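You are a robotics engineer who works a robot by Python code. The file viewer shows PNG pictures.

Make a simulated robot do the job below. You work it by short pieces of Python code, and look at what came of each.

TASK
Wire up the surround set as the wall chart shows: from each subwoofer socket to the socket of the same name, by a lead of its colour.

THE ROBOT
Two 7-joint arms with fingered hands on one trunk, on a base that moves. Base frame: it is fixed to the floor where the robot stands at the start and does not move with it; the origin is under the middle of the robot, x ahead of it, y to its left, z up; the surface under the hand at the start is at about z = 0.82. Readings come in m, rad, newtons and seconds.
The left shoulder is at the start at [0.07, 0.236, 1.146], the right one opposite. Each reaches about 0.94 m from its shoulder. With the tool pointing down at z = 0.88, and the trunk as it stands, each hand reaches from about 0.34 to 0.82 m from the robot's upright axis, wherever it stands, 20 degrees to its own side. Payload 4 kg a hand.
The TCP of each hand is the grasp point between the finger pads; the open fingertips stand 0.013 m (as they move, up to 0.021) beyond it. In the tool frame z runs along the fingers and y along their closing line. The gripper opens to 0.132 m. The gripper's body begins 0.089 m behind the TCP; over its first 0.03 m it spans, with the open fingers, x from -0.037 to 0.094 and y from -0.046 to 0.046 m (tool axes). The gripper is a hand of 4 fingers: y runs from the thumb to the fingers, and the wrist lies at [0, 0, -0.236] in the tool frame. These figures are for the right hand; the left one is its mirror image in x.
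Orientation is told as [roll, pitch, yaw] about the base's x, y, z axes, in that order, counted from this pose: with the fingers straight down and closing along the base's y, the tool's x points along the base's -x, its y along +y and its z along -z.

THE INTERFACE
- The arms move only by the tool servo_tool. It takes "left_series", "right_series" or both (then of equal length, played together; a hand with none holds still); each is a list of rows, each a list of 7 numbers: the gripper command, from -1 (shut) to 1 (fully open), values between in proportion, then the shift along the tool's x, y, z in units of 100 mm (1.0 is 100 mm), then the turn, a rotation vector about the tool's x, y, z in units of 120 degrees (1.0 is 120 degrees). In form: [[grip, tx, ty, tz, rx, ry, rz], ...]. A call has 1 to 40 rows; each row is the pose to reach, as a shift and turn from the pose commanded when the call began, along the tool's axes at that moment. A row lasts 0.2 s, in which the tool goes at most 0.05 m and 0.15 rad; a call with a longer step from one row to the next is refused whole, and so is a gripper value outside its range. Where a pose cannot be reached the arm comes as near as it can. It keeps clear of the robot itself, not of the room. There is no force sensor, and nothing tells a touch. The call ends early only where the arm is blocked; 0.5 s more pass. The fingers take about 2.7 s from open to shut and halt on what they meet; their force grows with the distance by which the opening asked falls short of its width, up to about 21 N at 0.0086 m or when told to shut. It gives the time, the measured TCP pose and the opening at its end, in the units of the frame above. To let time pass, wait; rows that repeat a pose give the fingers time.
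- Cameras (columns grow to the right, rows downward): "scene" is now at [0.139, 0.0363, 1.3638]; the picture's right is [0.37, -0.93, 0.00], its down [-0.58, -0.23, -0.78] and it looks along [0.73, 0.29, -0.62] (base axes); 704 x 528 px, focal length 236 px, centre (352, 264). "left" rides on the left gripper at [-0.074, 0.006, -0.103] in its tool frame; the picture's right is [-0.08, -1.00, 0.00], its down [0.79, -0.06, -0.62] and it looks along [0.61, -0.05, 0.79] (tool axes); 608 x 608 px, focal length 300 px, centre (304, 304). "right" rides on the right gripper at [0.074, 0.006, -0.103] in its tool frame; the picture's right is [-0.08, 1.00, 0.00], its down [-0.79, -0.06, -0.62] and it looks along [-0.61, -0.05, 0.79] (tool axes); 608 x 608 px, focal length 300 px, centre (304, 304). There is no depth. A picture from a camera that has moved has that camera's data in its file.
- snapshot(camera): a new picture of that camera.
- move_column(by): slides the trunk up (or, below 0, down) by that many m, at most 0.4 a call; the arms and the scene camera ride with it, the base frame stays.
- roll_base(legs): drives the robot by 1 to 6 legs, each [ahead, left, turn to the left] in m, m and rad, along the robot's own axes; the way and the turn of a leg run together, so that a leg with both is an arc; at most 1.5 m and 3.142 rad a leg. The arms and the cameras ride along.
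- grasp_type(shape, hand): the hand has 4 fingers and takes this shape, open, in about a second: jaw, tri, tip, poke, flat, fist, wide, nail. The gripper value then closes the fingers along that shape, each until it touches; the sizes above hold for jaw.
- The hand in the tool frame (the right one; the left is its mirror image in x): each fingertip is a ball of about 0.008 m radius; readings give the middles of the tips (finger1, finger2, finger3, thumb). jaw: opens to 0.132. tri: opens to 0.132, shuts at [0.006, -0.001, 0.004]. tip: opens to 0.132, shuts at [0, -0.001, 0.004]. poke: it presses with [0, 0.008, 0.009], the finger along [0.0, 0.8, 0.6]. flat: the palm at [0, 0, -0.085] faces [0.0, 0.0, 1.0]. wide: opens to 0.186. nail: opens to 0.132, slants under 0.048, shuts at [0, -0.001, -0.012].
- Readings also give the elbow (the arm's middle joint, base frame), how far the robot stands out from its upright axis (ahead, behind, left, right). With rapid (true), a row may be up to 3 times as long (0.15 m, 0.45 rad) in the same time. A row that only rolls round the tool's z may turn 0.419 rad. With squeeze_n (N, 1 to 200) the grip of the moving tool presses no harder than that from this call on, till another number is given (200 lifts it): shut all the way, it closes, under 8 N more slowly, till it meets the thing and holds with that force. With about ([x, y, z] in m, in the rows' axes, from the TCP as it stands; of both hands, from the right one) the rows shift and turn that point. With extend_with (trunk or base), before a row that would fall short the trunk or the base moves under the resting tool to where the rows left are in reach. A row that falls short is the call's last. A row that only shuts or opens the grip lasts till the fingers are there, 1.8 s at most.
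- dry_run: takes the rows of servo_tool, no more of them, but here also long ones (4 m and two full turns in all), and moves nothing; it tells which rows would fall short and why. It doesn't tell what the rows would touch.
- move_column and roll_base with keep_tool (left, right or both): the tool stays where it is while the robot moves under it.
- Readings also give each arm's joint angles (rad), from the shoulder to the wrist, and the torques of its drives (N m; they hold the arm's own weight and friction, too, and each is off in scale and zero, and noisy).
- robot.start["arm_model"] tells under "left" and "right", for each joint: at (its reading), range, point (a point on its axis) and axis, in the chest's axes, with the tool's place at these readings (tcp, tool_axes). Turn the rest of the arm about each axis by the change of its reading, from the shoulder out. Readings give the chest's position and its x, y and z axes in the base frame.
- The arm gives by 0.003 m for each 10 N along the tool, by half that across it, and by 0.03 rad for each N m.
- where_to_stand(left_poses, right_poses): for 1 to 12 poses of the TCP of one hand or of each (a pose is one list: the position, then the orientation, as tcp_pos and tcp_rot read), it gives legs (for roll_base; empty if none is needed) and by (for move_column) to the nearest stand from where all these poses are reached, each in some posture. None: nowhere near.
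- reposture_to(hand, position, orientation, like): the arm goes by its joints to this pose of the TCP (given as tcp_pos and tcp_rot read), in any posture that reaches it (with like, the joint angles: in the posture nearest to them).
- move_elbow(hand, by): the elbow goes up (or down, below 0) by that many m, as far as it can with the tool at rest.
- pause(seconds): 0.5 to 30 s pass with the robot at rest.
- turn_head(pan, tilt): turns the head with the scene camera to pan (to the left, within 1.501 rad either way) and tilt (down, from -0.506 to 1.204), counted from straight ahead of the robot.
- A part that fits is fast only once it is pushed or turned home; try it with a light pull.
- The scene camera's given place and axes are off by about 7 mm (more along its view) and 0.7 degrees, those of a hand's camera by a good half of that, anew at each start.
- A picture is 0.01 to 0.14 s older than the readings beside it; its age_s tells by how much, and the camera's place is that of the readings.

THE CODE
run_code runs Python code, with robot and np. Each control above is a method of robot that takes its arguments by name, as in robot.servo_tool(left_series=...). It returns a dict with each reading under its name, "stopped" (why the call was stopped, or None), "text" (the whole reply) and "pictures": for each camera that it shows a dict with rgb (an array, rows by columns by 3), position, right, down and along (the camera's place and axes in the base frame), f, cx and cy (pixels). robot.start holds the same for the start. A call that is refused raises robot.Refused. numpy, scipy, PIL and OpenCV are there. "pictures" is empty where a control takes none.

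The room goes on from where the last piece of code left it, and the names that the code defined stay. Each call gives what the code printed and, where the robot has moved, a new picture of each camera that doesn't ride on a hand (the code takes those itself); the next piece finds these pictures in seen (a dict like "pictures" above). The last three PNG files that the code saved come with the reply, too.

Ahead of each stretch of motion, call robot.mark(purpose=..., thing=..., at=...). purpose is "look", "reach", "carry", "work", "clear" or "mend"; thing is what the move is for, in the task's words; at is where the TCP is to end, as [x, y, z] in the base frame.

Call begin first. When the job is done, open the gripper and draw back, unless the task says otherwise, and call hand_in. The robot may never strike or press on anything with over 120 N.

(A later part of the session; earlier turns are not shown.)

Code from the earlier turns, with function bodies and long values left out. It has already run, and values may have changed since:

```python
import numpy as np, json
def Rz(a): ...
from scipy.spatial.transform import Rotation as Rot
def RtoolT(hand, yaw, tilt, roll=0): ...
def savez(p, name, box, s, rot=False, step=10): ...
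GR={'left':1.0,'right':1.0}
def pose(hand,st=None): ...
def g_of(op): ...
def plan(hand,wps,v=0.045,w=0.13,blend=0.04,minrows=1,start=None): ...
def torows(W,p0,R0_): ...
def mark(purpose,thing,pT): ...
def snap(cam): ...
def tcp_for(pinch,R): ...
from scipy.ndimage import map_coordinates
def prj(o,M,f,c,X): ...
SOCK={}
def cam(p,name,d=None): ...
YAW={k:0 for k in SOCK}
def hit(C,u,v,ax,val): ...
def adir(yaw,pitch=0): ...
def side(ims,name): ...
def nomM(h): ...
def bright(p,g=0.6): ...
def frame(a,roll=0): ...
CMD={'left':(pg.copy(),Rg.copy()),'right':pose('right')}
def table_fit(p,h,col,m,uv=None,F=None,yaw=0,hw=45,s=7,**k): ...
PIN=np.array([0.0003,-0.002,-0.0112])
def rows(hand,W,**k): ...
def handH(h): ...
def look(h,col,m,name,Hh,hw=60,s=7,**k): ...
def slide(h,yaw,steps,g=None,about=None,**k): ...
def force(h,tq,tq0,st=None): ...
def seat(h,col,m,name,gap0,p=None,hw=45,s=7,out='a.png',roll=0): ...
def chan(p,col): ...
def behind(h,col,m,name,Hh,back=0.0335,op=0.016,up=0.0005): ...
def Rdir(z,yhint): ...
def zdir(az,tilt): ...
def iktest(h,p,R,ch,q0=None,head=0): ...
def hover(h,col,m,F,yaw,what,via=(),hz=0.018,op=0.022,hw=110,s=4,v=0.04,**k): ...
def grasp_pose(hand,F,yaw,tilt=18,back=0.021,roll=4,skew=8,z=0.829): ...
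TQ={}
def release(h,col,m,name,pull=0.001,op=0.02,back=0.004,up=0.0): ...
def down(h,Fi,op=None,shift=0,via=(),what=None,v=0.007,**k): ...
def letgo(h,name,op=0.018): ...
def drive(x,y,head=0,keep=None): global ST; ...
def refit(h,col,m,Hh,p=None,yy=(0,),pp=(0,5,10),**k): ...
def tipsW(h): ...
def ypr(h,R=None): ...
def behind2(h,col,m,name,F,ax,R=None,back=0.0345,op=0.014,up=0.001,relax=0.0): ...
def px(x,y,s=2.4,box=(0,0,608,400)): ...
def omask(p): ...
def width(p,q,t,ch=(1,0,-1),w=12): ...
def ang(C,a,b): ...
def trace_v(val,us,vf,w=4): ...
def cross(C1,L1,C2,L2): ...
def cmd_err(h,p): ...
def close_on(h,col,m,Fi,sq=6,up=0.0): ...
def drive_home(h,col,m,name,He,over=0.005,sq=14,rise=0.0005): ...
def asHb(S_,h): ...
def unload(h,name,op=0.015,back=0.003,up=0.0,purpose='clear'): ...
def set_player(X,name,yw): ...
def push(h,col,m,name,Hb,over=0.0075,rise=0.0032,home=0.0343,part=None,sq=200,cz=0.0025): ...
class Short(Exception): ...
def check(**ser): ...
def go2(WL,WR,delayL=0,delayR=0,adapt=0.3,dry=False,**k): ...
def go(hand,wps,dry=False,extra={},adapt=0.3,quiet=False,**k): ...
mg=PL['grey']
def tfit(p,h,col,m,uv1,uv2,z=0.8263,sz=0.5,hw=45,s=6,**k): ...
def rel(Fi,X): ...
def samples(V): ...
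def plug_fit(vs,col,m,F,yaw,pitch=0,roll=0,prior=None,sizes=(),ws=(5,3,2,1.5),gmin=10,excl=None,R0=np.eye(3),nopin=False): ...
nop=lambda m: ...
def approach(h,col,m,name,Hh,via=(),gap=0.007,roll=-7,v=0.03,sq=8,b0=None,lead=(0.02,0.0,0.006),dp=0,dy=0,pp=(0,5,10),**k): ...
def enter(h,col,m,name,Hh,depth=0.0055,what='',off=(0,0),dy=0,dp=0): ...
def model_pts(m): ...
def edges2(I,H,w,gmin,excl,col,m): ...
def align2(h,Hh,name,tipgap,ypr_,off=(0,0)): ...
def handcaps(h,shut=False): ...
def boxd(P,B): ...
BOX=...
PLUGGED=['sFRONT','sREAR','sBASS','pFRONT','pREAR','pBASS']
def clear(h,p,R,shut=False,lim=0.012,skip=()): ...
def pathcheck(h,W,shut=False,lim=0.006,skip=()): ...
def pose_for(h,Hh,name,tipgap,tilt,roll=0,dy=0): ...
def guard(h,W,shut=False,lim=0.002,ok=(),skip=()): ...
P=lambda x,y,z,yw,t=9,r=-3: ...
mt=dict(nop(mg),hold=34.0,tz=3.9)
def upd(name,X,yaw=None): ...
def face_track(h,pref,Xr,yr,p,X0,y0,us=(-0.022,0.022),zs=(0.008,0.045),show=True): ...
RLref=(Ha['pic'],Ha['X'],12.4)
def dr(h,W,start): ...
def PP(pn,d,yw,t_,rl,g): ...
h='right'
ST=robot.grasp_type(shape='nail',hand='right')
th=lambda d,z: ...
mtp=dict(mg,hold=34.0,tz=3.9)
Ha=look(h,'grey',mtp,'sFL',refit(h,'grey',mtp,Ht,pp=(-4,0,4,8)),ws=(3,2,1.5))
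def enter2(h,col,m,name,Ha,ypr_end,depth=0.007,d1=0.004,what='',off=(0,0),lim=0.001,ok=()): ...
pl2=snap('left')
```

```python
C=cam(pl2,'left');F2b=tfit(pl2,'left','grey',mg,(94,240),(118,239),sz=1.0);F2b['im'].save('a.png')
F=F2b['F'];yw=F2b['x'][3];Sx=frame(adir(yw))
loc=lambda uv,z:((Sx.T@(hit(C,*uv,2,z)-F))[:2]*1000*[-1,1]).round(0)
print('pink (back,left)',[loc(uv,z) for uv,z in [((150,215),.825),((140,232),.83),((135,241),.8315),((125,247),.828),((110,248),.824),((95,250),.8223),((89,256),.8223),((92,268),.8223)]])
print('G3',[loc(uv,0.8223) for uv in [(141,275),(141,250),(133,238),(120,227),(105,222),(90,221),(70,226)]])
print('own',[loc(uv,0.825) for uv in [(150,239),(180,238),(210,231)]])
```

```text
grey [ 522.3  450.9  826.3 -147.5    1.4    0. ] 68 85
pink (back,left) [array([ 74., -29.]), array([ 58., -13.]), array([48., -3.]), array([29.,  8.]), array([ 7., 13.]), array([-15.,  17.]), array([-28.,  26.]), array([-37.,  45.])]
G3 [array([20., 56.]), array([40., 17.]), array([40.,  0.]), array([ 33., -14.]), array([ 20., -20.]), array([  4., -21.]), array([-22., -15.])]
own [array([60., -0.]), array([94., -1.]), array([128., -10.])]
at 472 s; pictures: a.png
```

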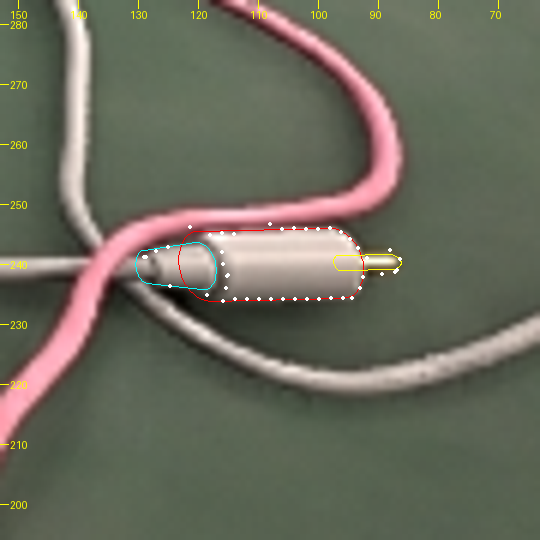

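```python
h='left';a=adir(yw);gk=dict(tilt=15,roll=3,skew=0,back=-0.021,z=0.828)
pg,Rg=grasp_pose(h,F,yw,**gk)
WL=plan(h,[(pg+[0.03,0.05,0.09],Rg,g_of(0.008)),(pg+[0,0,0.025],Rg,g_of(0.003))],start=CMD[h],v=0.045,w=0.14,blend=0.04)
p0,R0=CMD['right']
WR=plan('right',[(p0+[-0.025,-0.005,0.035],R0),(np.array([0.68,0.19,1.0]),RtoolT('right',10,12,4))],start=CMD['right'],v=0.045,blend=0.04)
guard(h,WL,lim=0.01);guard('right',WR,skip=('sFL',));mark('reach','other plug of the grey FL lead',grasp_pose(h,F,yw,**dict(gk,back=0.035))[0])
go2(WL,WR)
p=snap(h);savez(bright(p,0.8),'l.png',(170,100,450,400),3.2,True,20);print(ST['left_fingertips'])
Fi=table_fit(p,h,'grey',mg,F=F,yaw=yw,hw=80,s=5);Fi['pic']=p;Fi['im'].save('a.png')
```

```text
left t 475.8 p [0.5017 0.4419 0.8417] open 0.003 q [ 2.01  0.26 -2.12  1.92 -0.9   0.49 -0.91] elb [0.48 0.72 1.28] stopped None
  err [ 0.8  1.5 -0.5] [ 0.05 -0.2  -0.2 ] tq [19.45  1.27  7.7  -2.19  0.14  0.31  0.01]
right t 475.8 p [0.6795 0.1889 1.0021] open 0.015 q [ 2.28  0.7  -2.13  1.74 -1.2   0.41  0.85] elb [ 0.39 -0.02  1.32] stopped None
  err [-0.5 -1.1  2.1] [ 0.17  0.25 -0.01] tq [17.9  -3.29  8.25 -5.39  0.19 -0.19  0.11]
[[-0.0229, 0.1015, -0.0124], [0.0007, 0.0095, -0.0101], [0.0228, 0.0983, -0.0074], [-0.0002, -0.0108, -0.013]]
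grey [ 523.7  451.   825.7 -146.4    0.2   -0. ] 261 304
at 476 s; pictures: scene, l.png, a.png
```

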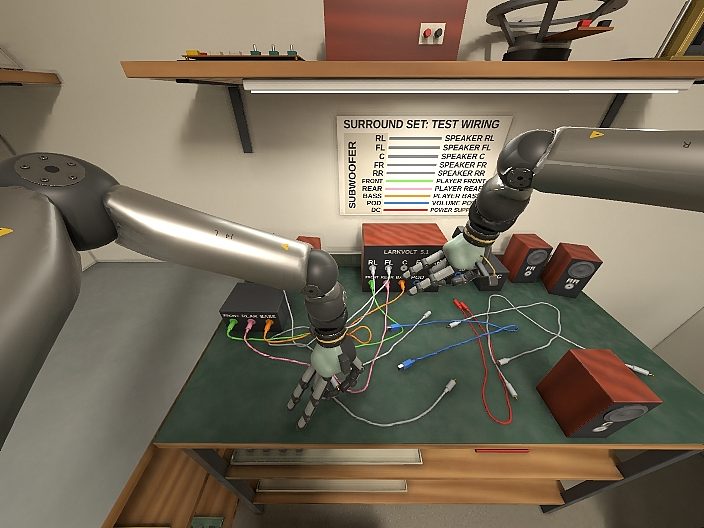

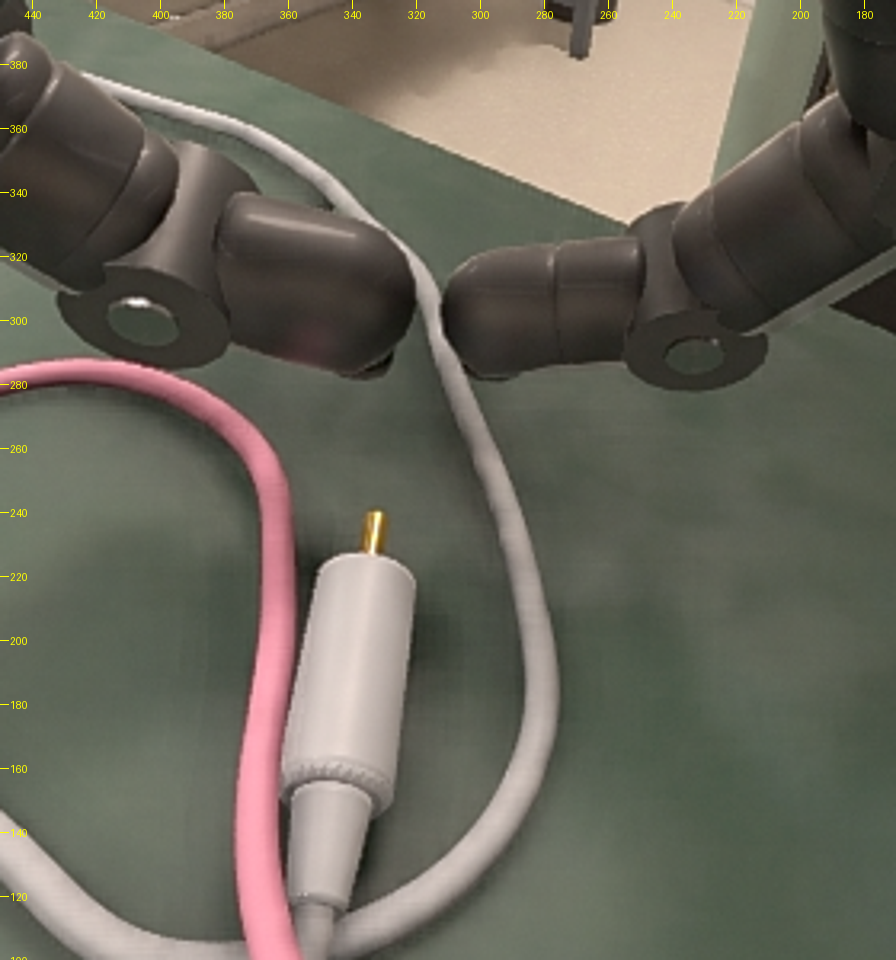

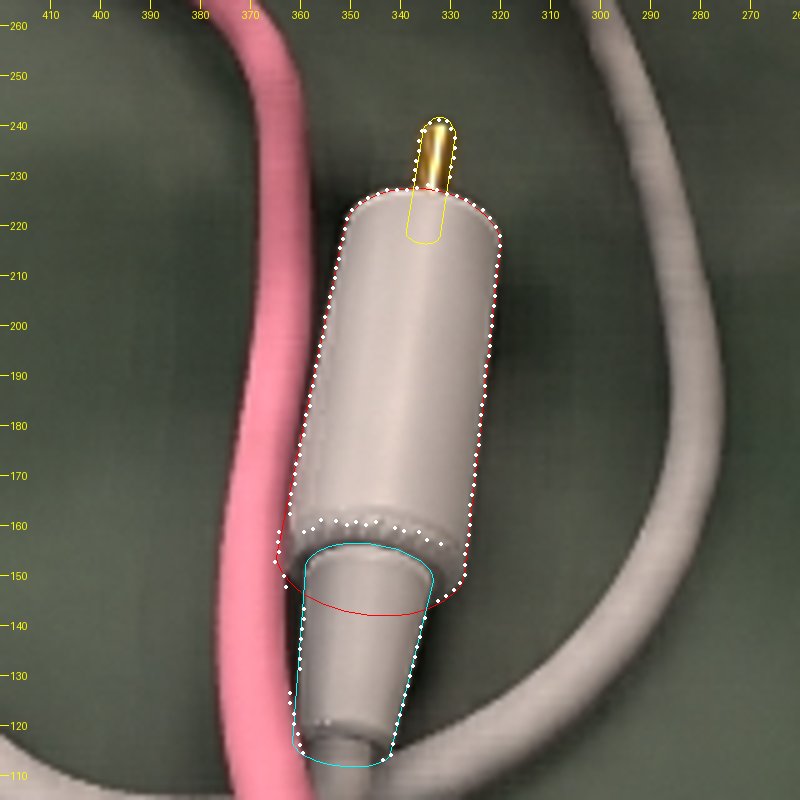

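```python
F=Fi['F'];yw=Fi['x'][3];Sx=frame(adir(yw));C=cam(Fi['pic'],h)
print('pink',[loc(uv,z) for uv,z in [((363,215),.823),((364,245),.8223),((372,263),.8223),((390,277),.8223)]],'G3',[loc(uv,0.8223) for uv in [(280,185),(286,220),(296,253),(307,280)]])
e=np.r_[cmd_err(h,Fi['pic'])[:2],0];Rg=grasp_pose(h,F,yw,**gk)[1]
at=lambda b,l,z:tcp_for(np.r_[(F+Sx@np.array([-b,l,0])/1000)[:2],z],Rg)+e
g0=g_of(0.0);g1=g_of(0.023)
W=[(at(-21,3,0.845),Rg,GR[h]),(at(-21,3,0.837),Rg,GR[h]),(at(-21,3,0.832),Rg,GR[h]),(at(-21,3,0.8293),Rg,GR[h]),(at(-21,3,0.8293),Rg,g1)]
W+=[(at(b,l,0.8293),Rg,g1) for b,l in [(-16,2.5),(-7,2),(4,1.5),(16,1.5),(27,1.5),(35,1.2),(39,1)]]
rows(h,W);print(tipsW(h).round(4))
p=snap(h);Fi=table_fit(p,h,'grey',nop(mg),F=F,yaw=yw,hw=60,s=6);Fi['pic']=p
side([Fi['im'],savez(bright(p,0.8),'l.png',(170,170,450,420),2.9,True,20)],'a.png')
```

```text
pink [array([ 1., 11.]), array([-15.,  15.]), array([-25.,  20.]), array([-34.,  31.])] G3 [array([ 10., -22.]), array([ -5., -20.]), array([-23., -15.]), array([-41.,  -9.])]
t 479.2 err [-2.5 -1.9  3.1] [-0.38 -0.35 -0.61] open 0.0228 [ 0.0003  0.019  -0.0112  0.0007 -0.021  -0.0121] tq [19.15  1.23  3.87 -3.67 -0.92 -0.81  0.16]
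[[0.5168 0.5671 0.8321]
 [0.5428 0.4854 0.8333]
 [0.4806 0.5394 0.8389]
 [0.5645 0.4518 0.8325]]
grey [ 523.6  448.2  826.  -143.1   -0.     0. ] 46 64
at 479 s; pictures: scene, l.png, a.png
```

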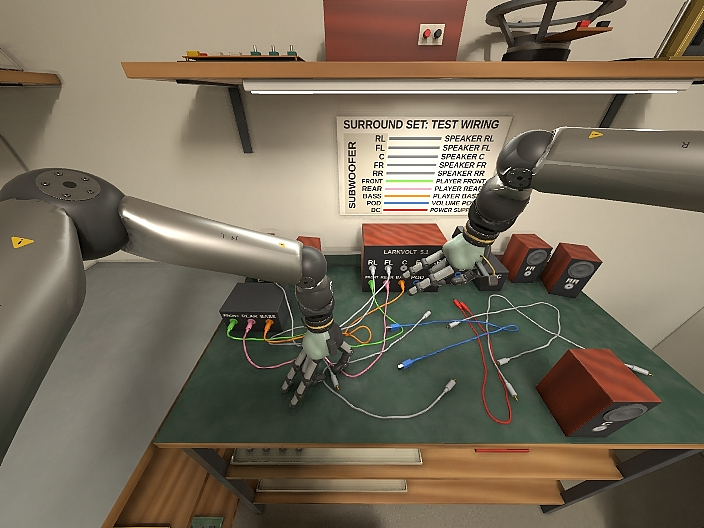

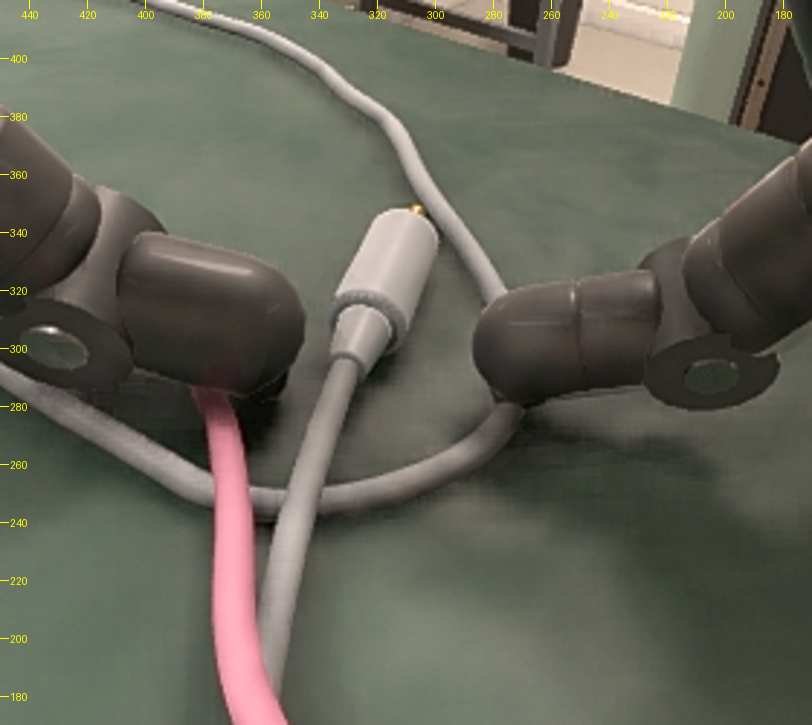

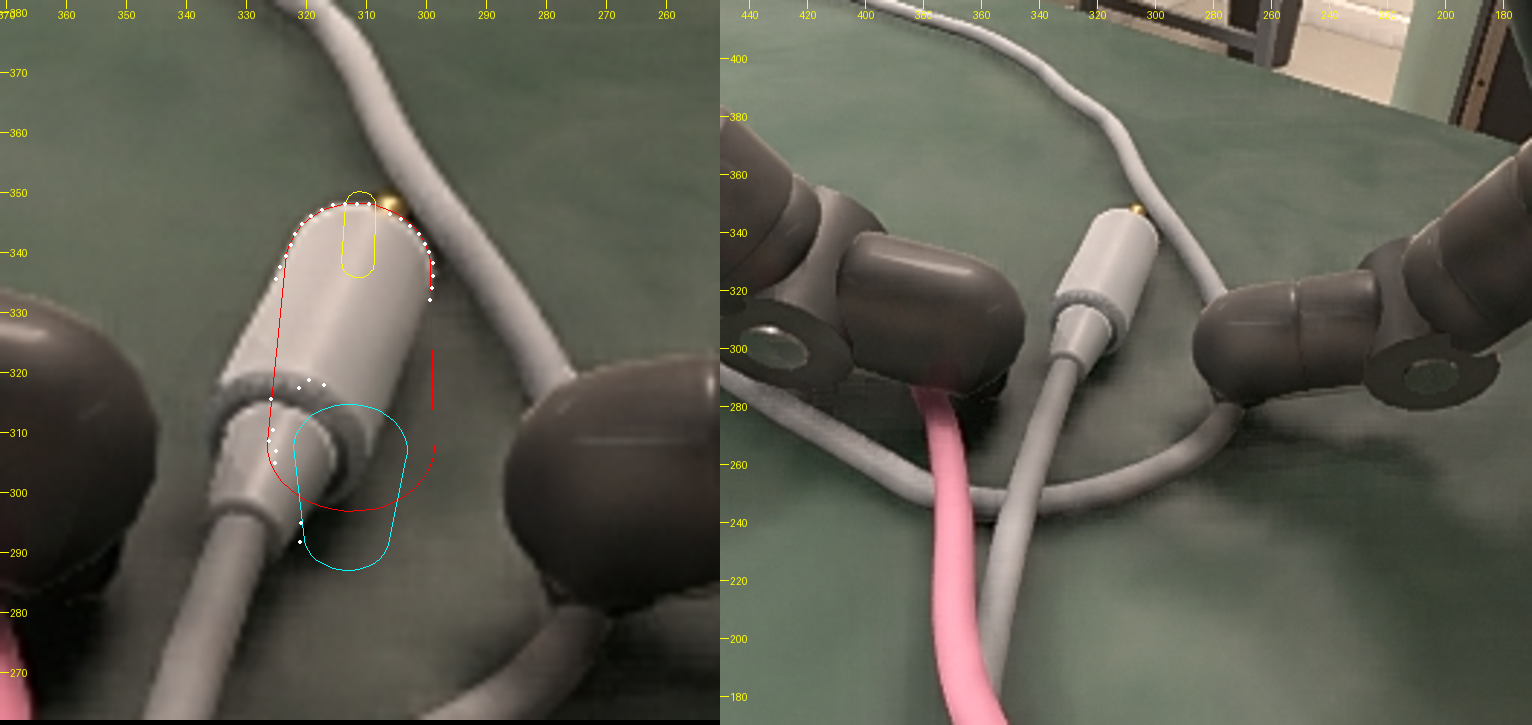

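```python
Fi=tfit(Fi['pic'],h,'grey',nop(mg),(311,338),(323,309));assert Fi['n']>70
p,R=CMD[h];F=Fi['F'];yw=Fi['x'][3];sk=-(ypr(h)[0]-yw)*0.6;print(yw,sk)
gk=dict(tilt=15,roll=3,skew=sk,back=0.036,z=0.828);pg,Rg=grasp_pose(h,F,yw,**gk);g=g_of(0.0125)
W=[(p+[0,0,0.008],R,GR[h]),(pg+[0,0,0.009],Rg,g),(pg+[0,0,0.009],Rg,g),(pg+[0,0,0.004],Rg,g),(pg,Rg,g)]
rows(h,W);print(tipsW(h).round(4))
Ht=close_on(h,'grey',mt,Fi,sq=8);print(tipsW(h).round(4))
```

```text
grey [ 523.8  448.8  826.4 -154.7    0.6    0. ] 130 136
-154.73301552847605 -4.639809317085627
t 480.7 err [-0.7 -0.1  1.5] [-0.21 -0.22 -0.34] open 0.0136 [-0.0008  0.0142 -0.011   0.     -0.0166 -0.0144] tq [19.23  0.82  5.57 -2.42 -0.38  0.12  0.03]
[[0.5229 0.567  0.83  ]
 [0.5485 0.4787 0.8298]
 [0.4864 0.5409 0.8398]
 [0.5639 0.4518 0.8318]]
t 482.4 err [-1.2  1.5  2.8] [ 0.34 -0.16 -0.36] open 0.002 [ 0.0002  0.0072 -0.0119 -0.0003 -0.0109 -0.013 ] tq [18.79  0.03  5.89 -2.62  0.22 -0.09  0.  ]
inhand [ 32.9  -0.1   2.1  -3.1 -11.    0. ] b 34.0 tips off [0.1 3.8] 75 81 sd [0.12 0.06 0.13 0.32 0.18]
[[0.5247 0.5639 0.8273]
 [0.5509 0.4737 0.8319]
 [0.4901 0.5311 0.8305]
 [0.5605 0.4583 0.8319]]
at 482 s; pictures: scene, a.png
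```

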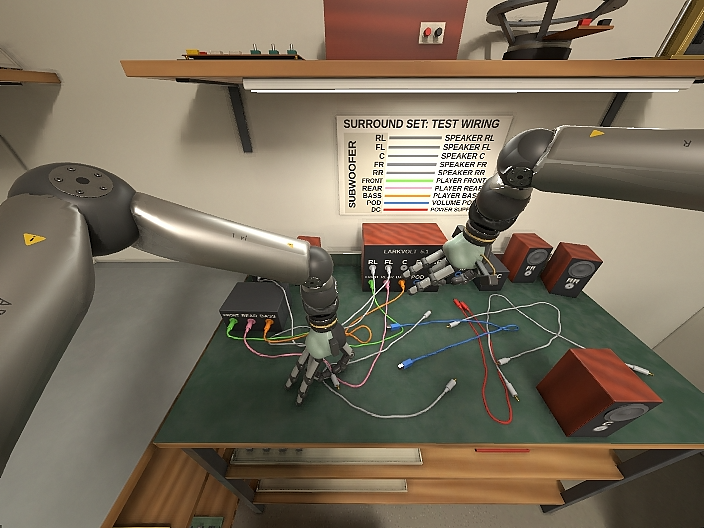

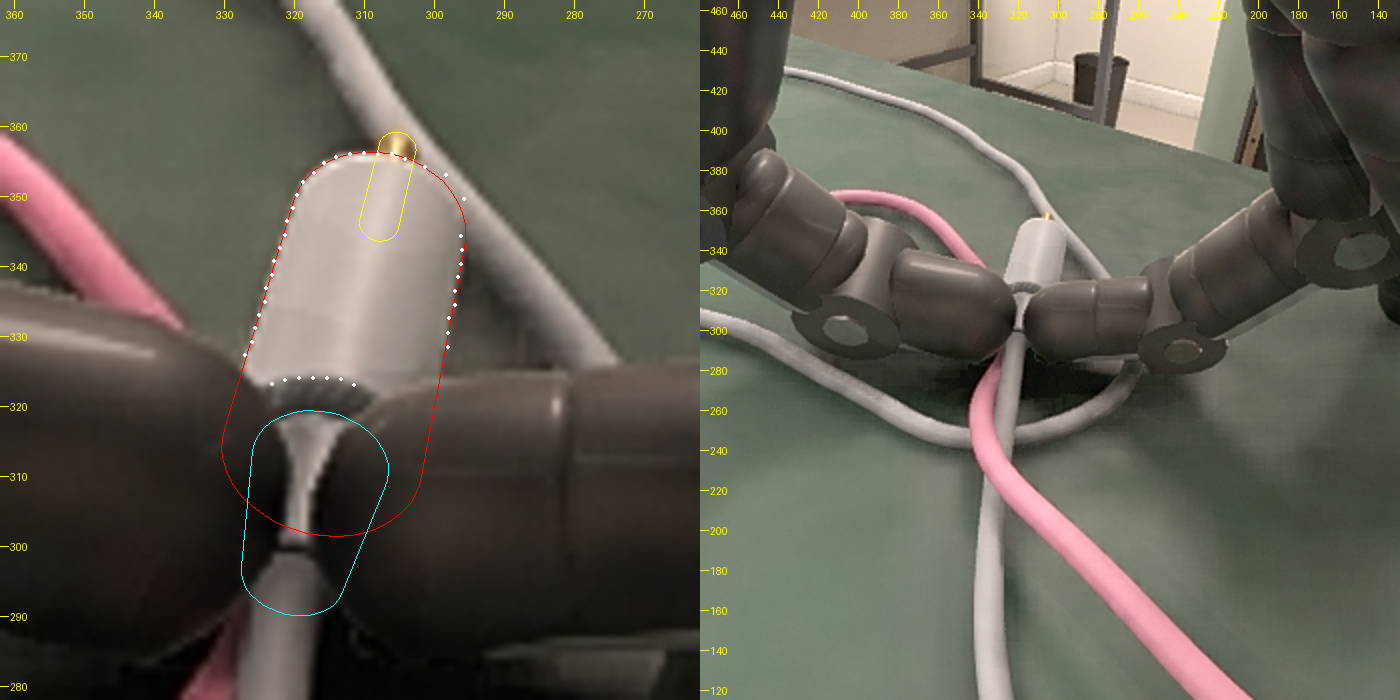

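```python
p,R=CMD[h];mark('carry','grey lead to speaker FL',SOCK['FL']-adir(-9)*0.05)
rows(h,[(p+[0,0,0.004],R,-1),(p+[0,0,0.011],R,-1),(p+[0.001,-0.002,0.022],Rz(0.05)@R,-1),(p+[0.003,-0.005,0.035],Rz(0.15)@R,-1)],squeeze_n=200)
Ht=refit(h,'grey',mtp,Ht,pp=(0,4,8))
```

```text
t 484.4 err [-0.8  2.8 -0.7] [-0.34 -0.38 -0.45] open 0.0002 [ 0.0004  0.0067 -0.0113 -0.0003 -0.0109 -0.013 ] tq [20.26  1.03  7.56 -2.96  0.25  0.2   0.03]
inhand [32.4  0.8  3.  -1.  -9.   0. ] b 33.3 tips off [0.7 4. ] 81 95 sd [0.12 0.05 0.13 0.31 0.18]
at 484 s; pictures: scene, a.png
```

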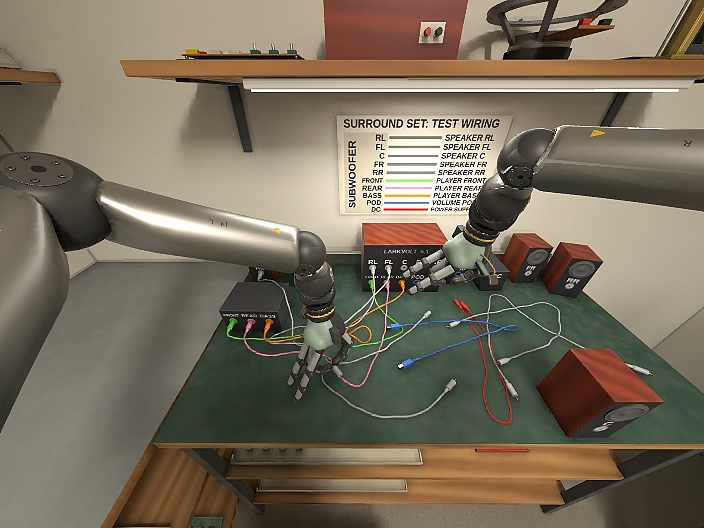

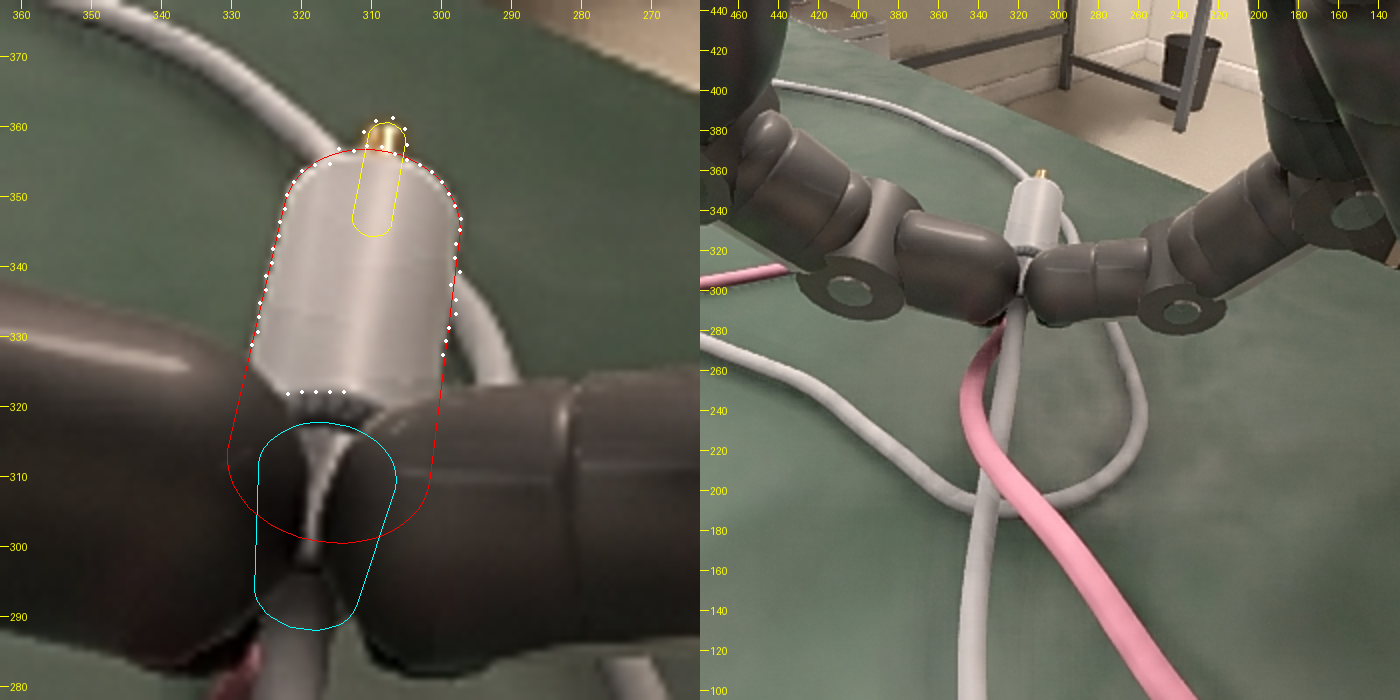

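```python
wps=[(np.array([0.575,0.45,0.872]),RtoolT(h,-100,20,-5)),(np.array([0.635,0.465,0.878]),RtoolT(h,-40,24,-7)),(np.array([0.71,0.505,0.878]),RtoolT(h,5,25,-8)),(np.array([0.79,0.535,0.872]),RtoolT(h,10,22,-8)),(np.array([0.815,0.575,0.866]),RtoolT(h,0,17,-6))]
W=plan(h,wps,start=CMD[h],v=0.03,w=0.14,blend=0.03);pathcheck(h,W,True,lim=0.01);guard(h,W,True,lim=0.004)
go(h,wps,v=0.03,w=0.14,blend=0.03)
Ht=refit(h,'grey',mtp,Ht,pp=(0,5,10,15),yy=(0,4));savez(bright(Ht['pic'],0.8),'l.png',(0,0,608,608),1.5,True,50);savez(snap('scene'),'s.png',(210,240,480,440),5,False,20)
```

```text
row 22 [0.8   0.551 0.87 ] ['thumb-player -9']
  row 23 [0.81  0.567 0.867] ['thumb-player -16']
  row 24 [0.815 0.575 0.866] ['thumb-player -10']
Traceback (most recent call last):
  File "code245", line 2, in <module>
    W=plan(h,wps,start=CMD[h],v=0.03,w=0.14,blend=0.03);pathcheck(h,W,True,lim=0.01);guard(h,W,True,lim=0.004)
                                                                                     ~~~~~^^^^^^^^^^^^^^^^^^^^
  File "code189", line 7, in guard
    if bad: raise Exception('path not clear: %s'%bad)
            ^^^^^^^^^^^^^^^^^^^^^^^^^^^^^^^^^^^^^^^^^
Exception: path not clear: [(22, array([0.8  , 0.551, 0.87 ]), ['thumb-player -9']), (23, array([0.81 , 0.567, 0.867]), ['thumb-player -16']), (24, array([0.815, 0.575, 0.866]), ['thumb-player -10'])]
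at 484 s; pictures: none, as the robot has not moved
```

```python
wps=[(np.array([0.575,0.45,0.872]),RtoolT(h,-100,20,-5)),(np.array([0.635,0.465,0.878]),RtoolT(h,-40,24,-7)),(np.array([0.71,0.505,0.878]),RtoolT(h,5,25,-8)),(np.array([0.822,0.525,0.872]),RtoolT(h,0,20,-6)),(np.array([0.826,0.588,0.864]),RtoolT(h,-9,12,-4))]
W=plan(h,wps,start=CMD[h],v=0.03,w=0.14,blend=0.02);pathcheck(h,W,True,lim=0.01);guard(h,W,True,lim=0.004)
go(h,wps,v=0.03,w=0.14,blend=0.02)
Ht=refit(h,'grey',mtp,Ht,pp=(0,5,10,15),yy=(0,4));savez(bright(Ht['pic'],0.8),'l.png',(0,0,608,608),1.5,True,50);savez(snap('scene'),'s.png',(210,240,480,440),5,False,20)
```

```text
row 23 [0.824 0.559 0.868] ['thumb-player 6']
left t 490.5 p [0.8258 0.5878 0.8648] open 0.0001 q [ 1.81  0.3  -2.07  1.02 -1.09  0.35  0.65] elb [0.5  0.73 1.22] stopped None
  err [-0.2 -0.2  0.8] [ 0.18 -0.49 -0.14] tq [25.86 -0.12  6.91 -3.58  0.41 -0.17  0.08]
inhand [33.9  1.6 10.3  0.6  3.3 -0. ] b 33.8 tips off [-0.   3.9] 100 112 sd [0.21 0.04 0.19 0.18 0.36]
at 491 s; pictures: scene, a.png, l.png, s.png
```

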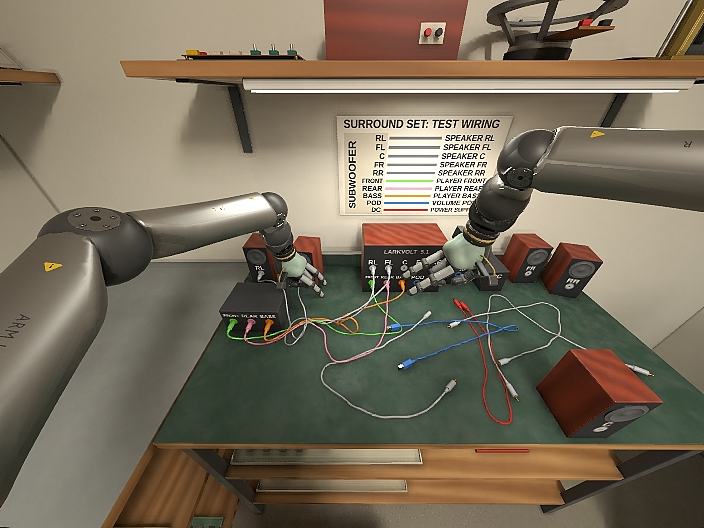

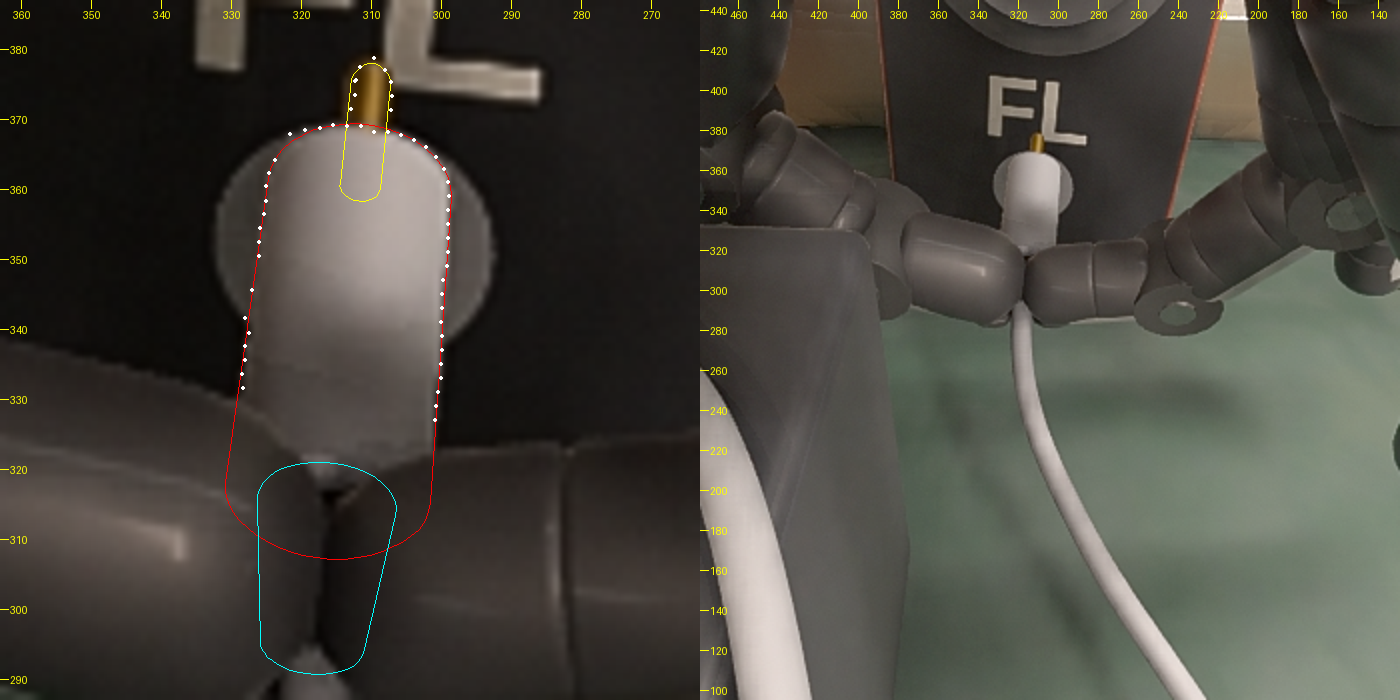

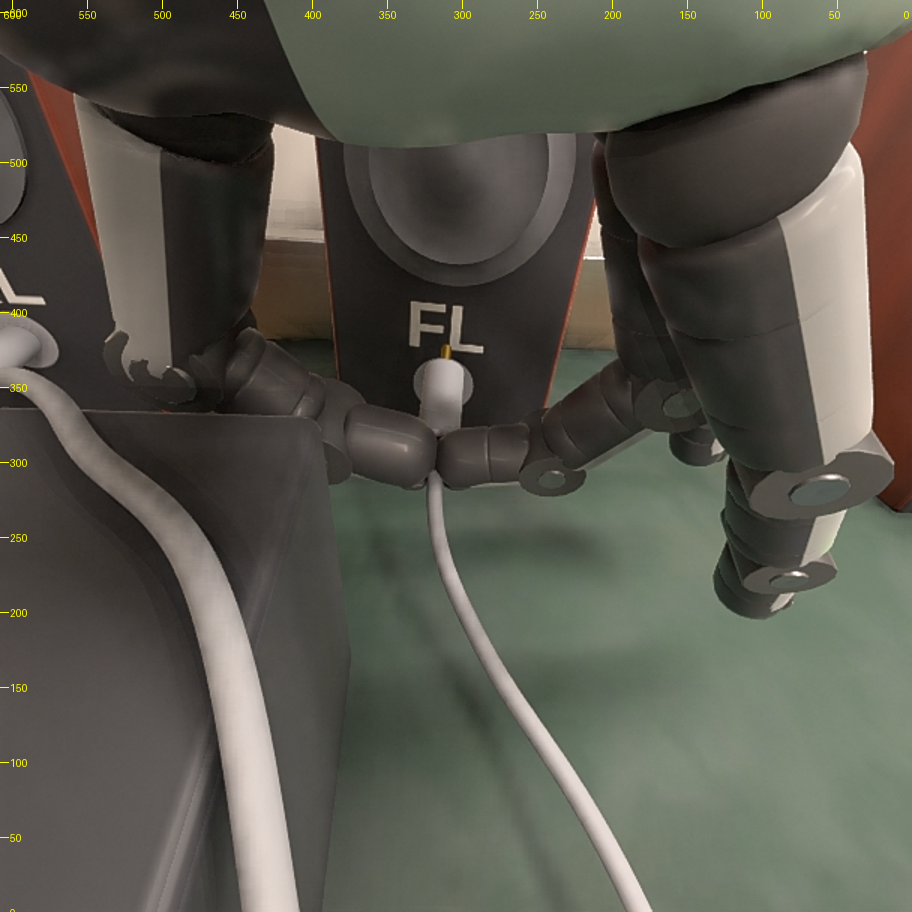

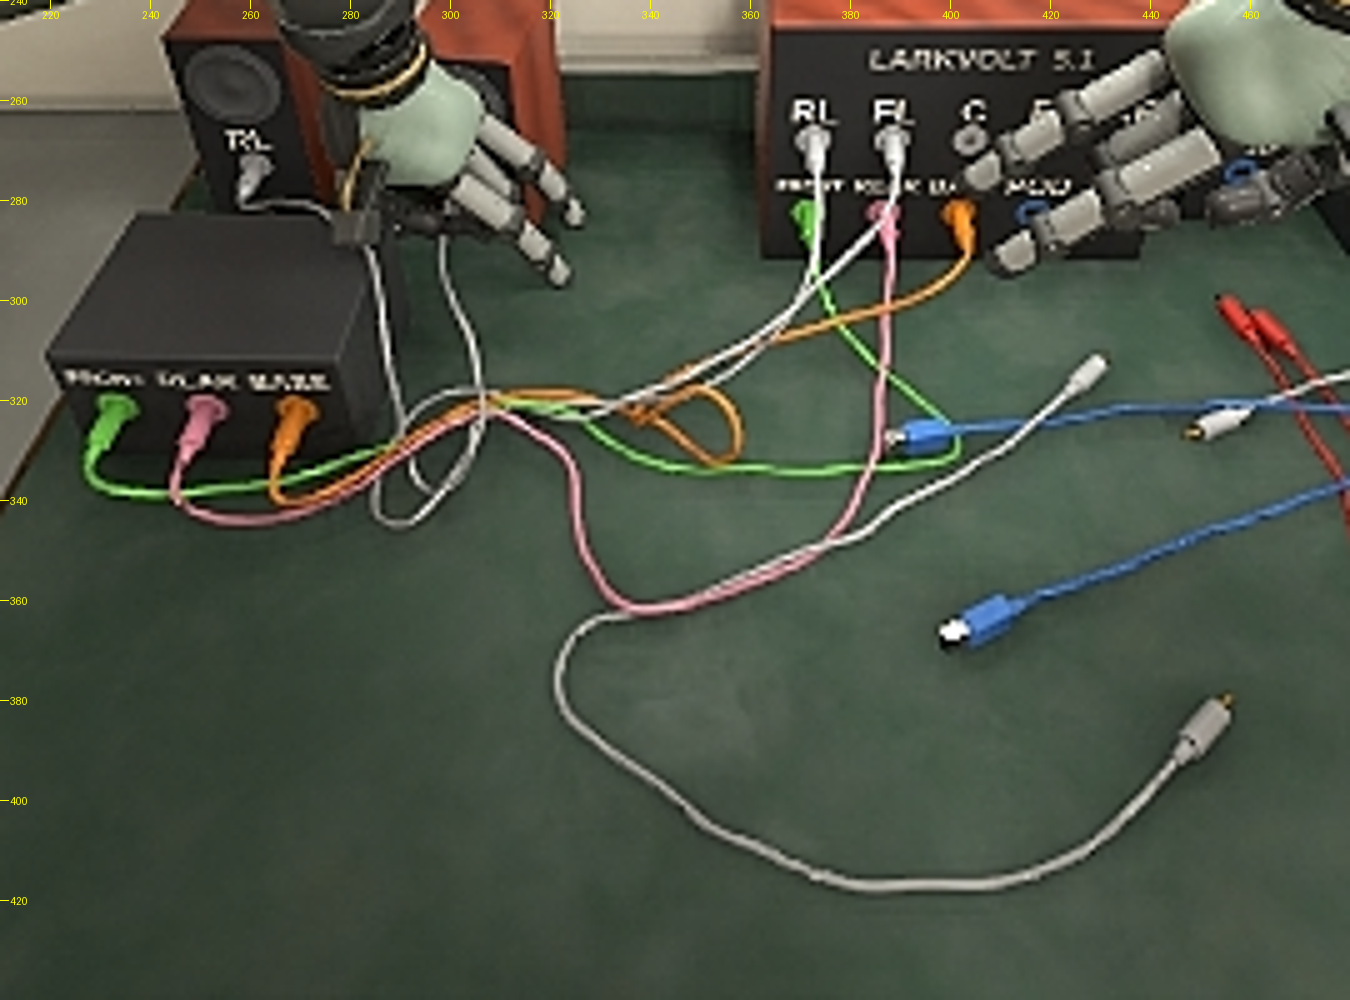

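```python
p1,R1_=pose_for(h,Ht,'FL',0.005,3,-4,dy=0);print(p1,ypr(h,R1_))
W=plan(h,[(p1,R1_)],start=CMD[h],v=0.010,w=0.08);pathcheck(h,W,True,lim=0.008);guard(h,W,True,lim=0.002)
go(h,[(p1,R1_)],v=0.010,w=0.08)
Ha=look(h,'grey',mtp,'FL',refit(h,'grey',mtp,Ht,pp=(-4,0,4)),ws=(3,2,1.5));print(ypr(h))
```

```text
[0.8316 0.59   0.8517] [-10.2   3.   -4. ]
left t 492.4 p [0.831  0.5902 0.8514] open 0.0001 q [ 1.7  -0.   -2.37  0.44 -1.19  0.82  0.41] elb [0.51 0.63 1.18] stopped None
  err [-0.6  0.2 -0.3] [-0.17 -0.25 -0.17] tq [26.29 -0.56  3.94 -5.31  0.04 -0.65 -0.09]
inhand [33.8  1.9 10.1  1.1  3.  -0. ] b 33.7 tips off [-0.1  3.9] 113 116 sd [0.22 0.04 0.21 0.16 0.41]
inhand [33.8  1.9 10.1  1.1  3.  -0. ] b 33.7 tips off [-0.1  3.9] 112 116 sd [0.22 0.04 0.21 0.16 0.41]
ring [0.8762 0.5839 0.8651] share 0.79 | tip->hole by size [ 2.1 -1.7  0.7] by plane [ 6.3 -1.7 -2.3] plug yaw/pitch [0.3 6. ]
[-10.4   3.3  -4.1]
at 492 s; pictures: scene, a.png
```

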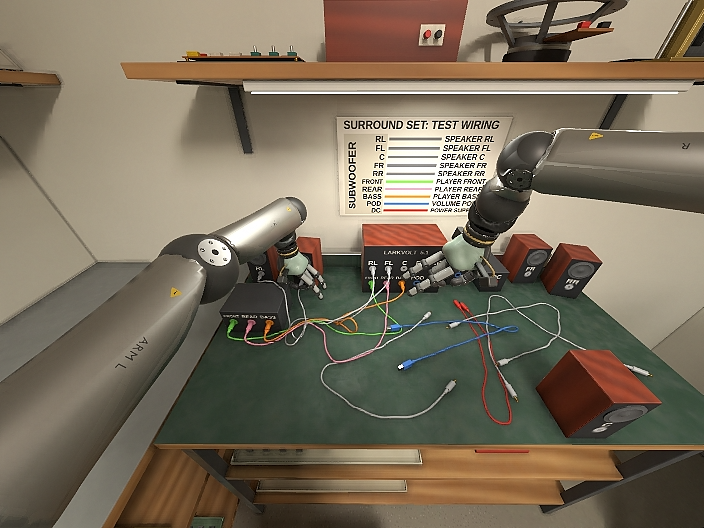

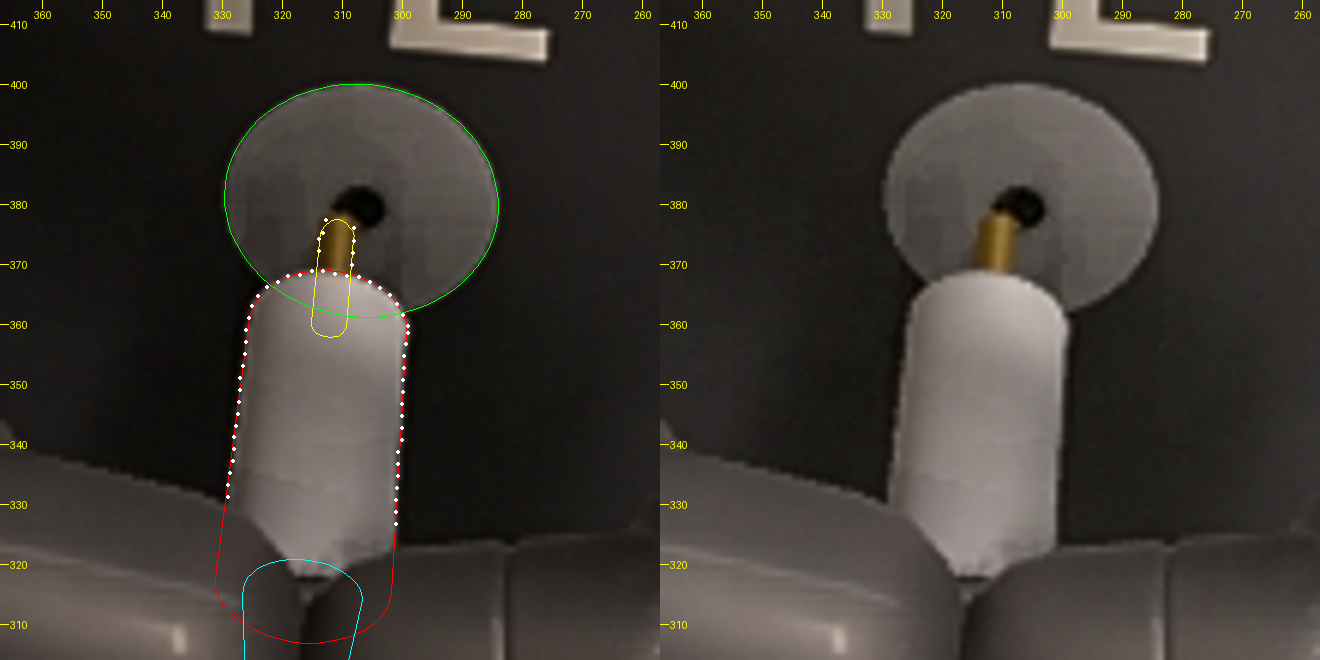

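```python
def face_yaw(h,p,X,y0,us=(-0.02,0.02),zs=(0.0125,0.034),rng=12):
    C=cam(p,h);I=np.asarray(p['rgb']).astype(float).mean(2);U,Z=np.meshgrid(np.arange(us[0],us[1],0.00015),np.arange(zs[0],zs[1],0.0001));ys=np.arange(y0-rng,y0+rng,0.25);sc=[]
    for y in ys:
        Pw=np.array(X)+U.ravel()[:,None]*frame(adir(y))[:,1]+Z.ravel()[:,None]*[0,0,1.];q=prj(*C,Pw);v=map_coordinates(I,[q[:,1]-.5,q[:,0]-.5],order=3,mode='nearest').reshape(U.shape)
        sc.append((np.diff(v.mean(1))**2).sum())
    sc=np.array(sc);w=np.clip(sc-(0.8*sc.max()+0.2*sc.min()),0,None);return float((ys*w).sum()/w.sum())
print(face_yaw('left',RLref[0],RLref[1],10),face_yaw('left',Ha['pic'],Ha['X'],-6),face_yaw('left',Ht['pic'],Ha['X'],-6))
```

```text
12.731041291636801 -8.476175514650969 -8.398431932536575
at 492 s; pictures: none, as the robot has not moved
```

```python
upd('FL',Ha['X'],-8.6);BOX['FLs']=(tuple(SOCK['FL'][:2]),-8.6,0.1,0.079,0.968);Ha['Xp']=Ha['X'];FLref=(Ha['pic'],Ha['X'],-8.6)
He=enter2(h,'grey',mtp,'FL',Ha,(-10,9,-4),depth=0.0075,what='grey plug into speaker FL',off=(0,-0.2))
```

```text
t 494.5 err [-0.7  0.2 -0.4] [ 0.05  0.25 -0.09] open 0.0001 [-0.0001  0.007  -0.0097  0.0005 -0.009  -0.0125] tq [29.77 -0.25  4.85 -5.05  1.22 -0.34 -0.04]
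  force [ 2.2 -2.8  3.1]
inhand [33.5  1.6  6.7  0.5 -0.7 -0. ] b 33.6 tips off [-0.3  4. ] 96 98 sd [0.13 0.05 0.13 0.26 0.22]
inhand [33.5  1.6  6.7  0.5 -0.8 -0. ] b 33.6 tips off [-0.3  4. ] 96 98 sd [0.12 0.05 0.13 0.26 0.22]
ring [0.8791 0.5841 0.869 ] share 0.76 | tip->hole by size [-2.9  0.   0.3] by plane [-5.7 -0.1  2. ] plug yaw/pitch [-0.2  7.9]
at 495 s; pictures: scene, a.png
```

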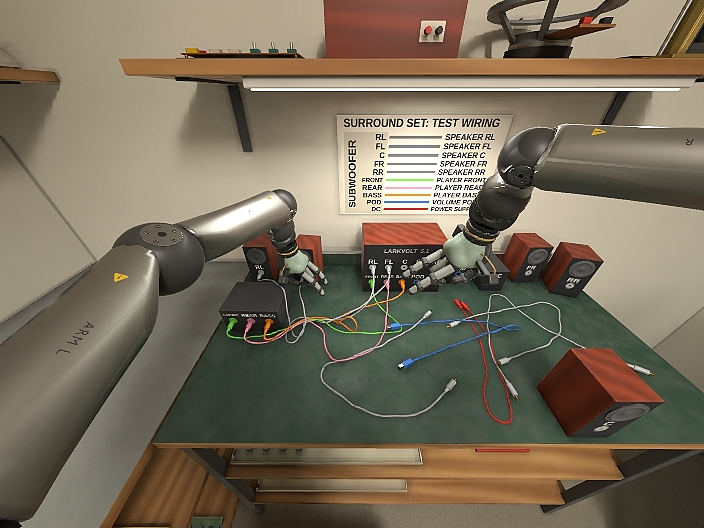

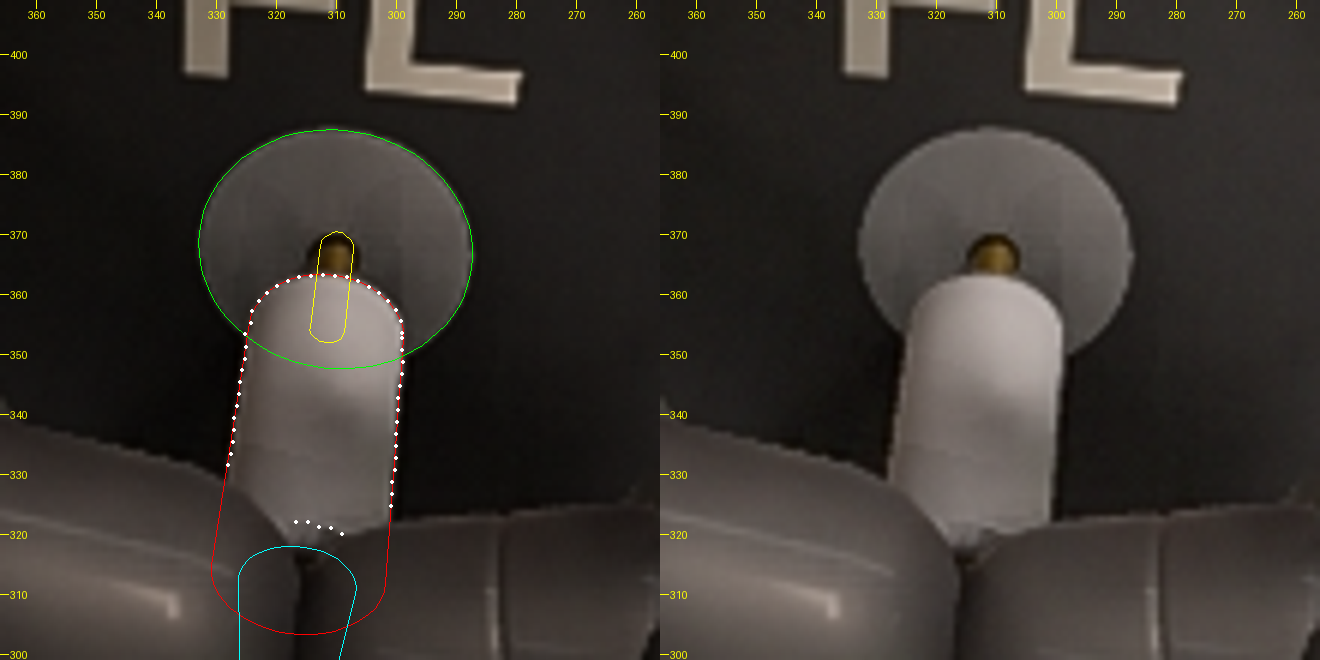

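```python
p,R=CMD[h];pn=p+R@PIN
rows(h,[PP(pn,(0,0,0),-10,9,-4,-1),PP(pn,(0.3,0,0),-10,11,-4,-1),PP(pn,(0.6,0,0),-10,13,-4,-1),PP(pn,(0.6,0,0),-10,13,-4,-1)],squeeze_n=4)
He=look(h,'grey',mt,'FL',refit(h,'grey',mt,He,pp=(-12,-8,-4,0)),ws=(3,2,1.5))
```

```text
t 495.8 err [-1.4  0.5 -1.6] [-0.13  0.04 -0.27] open 0.0001 [-0.0001  0.007  -0.0097 -0.0004 -0.0103 -0.0117] tq [28.69  0.01  7.52 -3.89  1.64 -0.48  0.07]
inhand [32.3  1.7  1.4  0.8 -9.2 -0. ] b 33.5 tips off [0.4 4. ] 79 84 sd [0.14 0.05 0.15 0.36 0.22]
inhand [32.4  1.7  1.4  0.8 -9.2 -0. ] b 33.5 tips off [0.4 4. ] 77 83 sd [0.15 0.05 0.16 0.37 0.24]
ring [0.8798 0.584  0.8644] share 0.72 | tip->hole by size [-1.9  0.  -0.6] by plane [-5.4 -0.   1.4] plug yaw/pitch [-0.6  3.5]
at 496 s; pictures: scene, a.png
```

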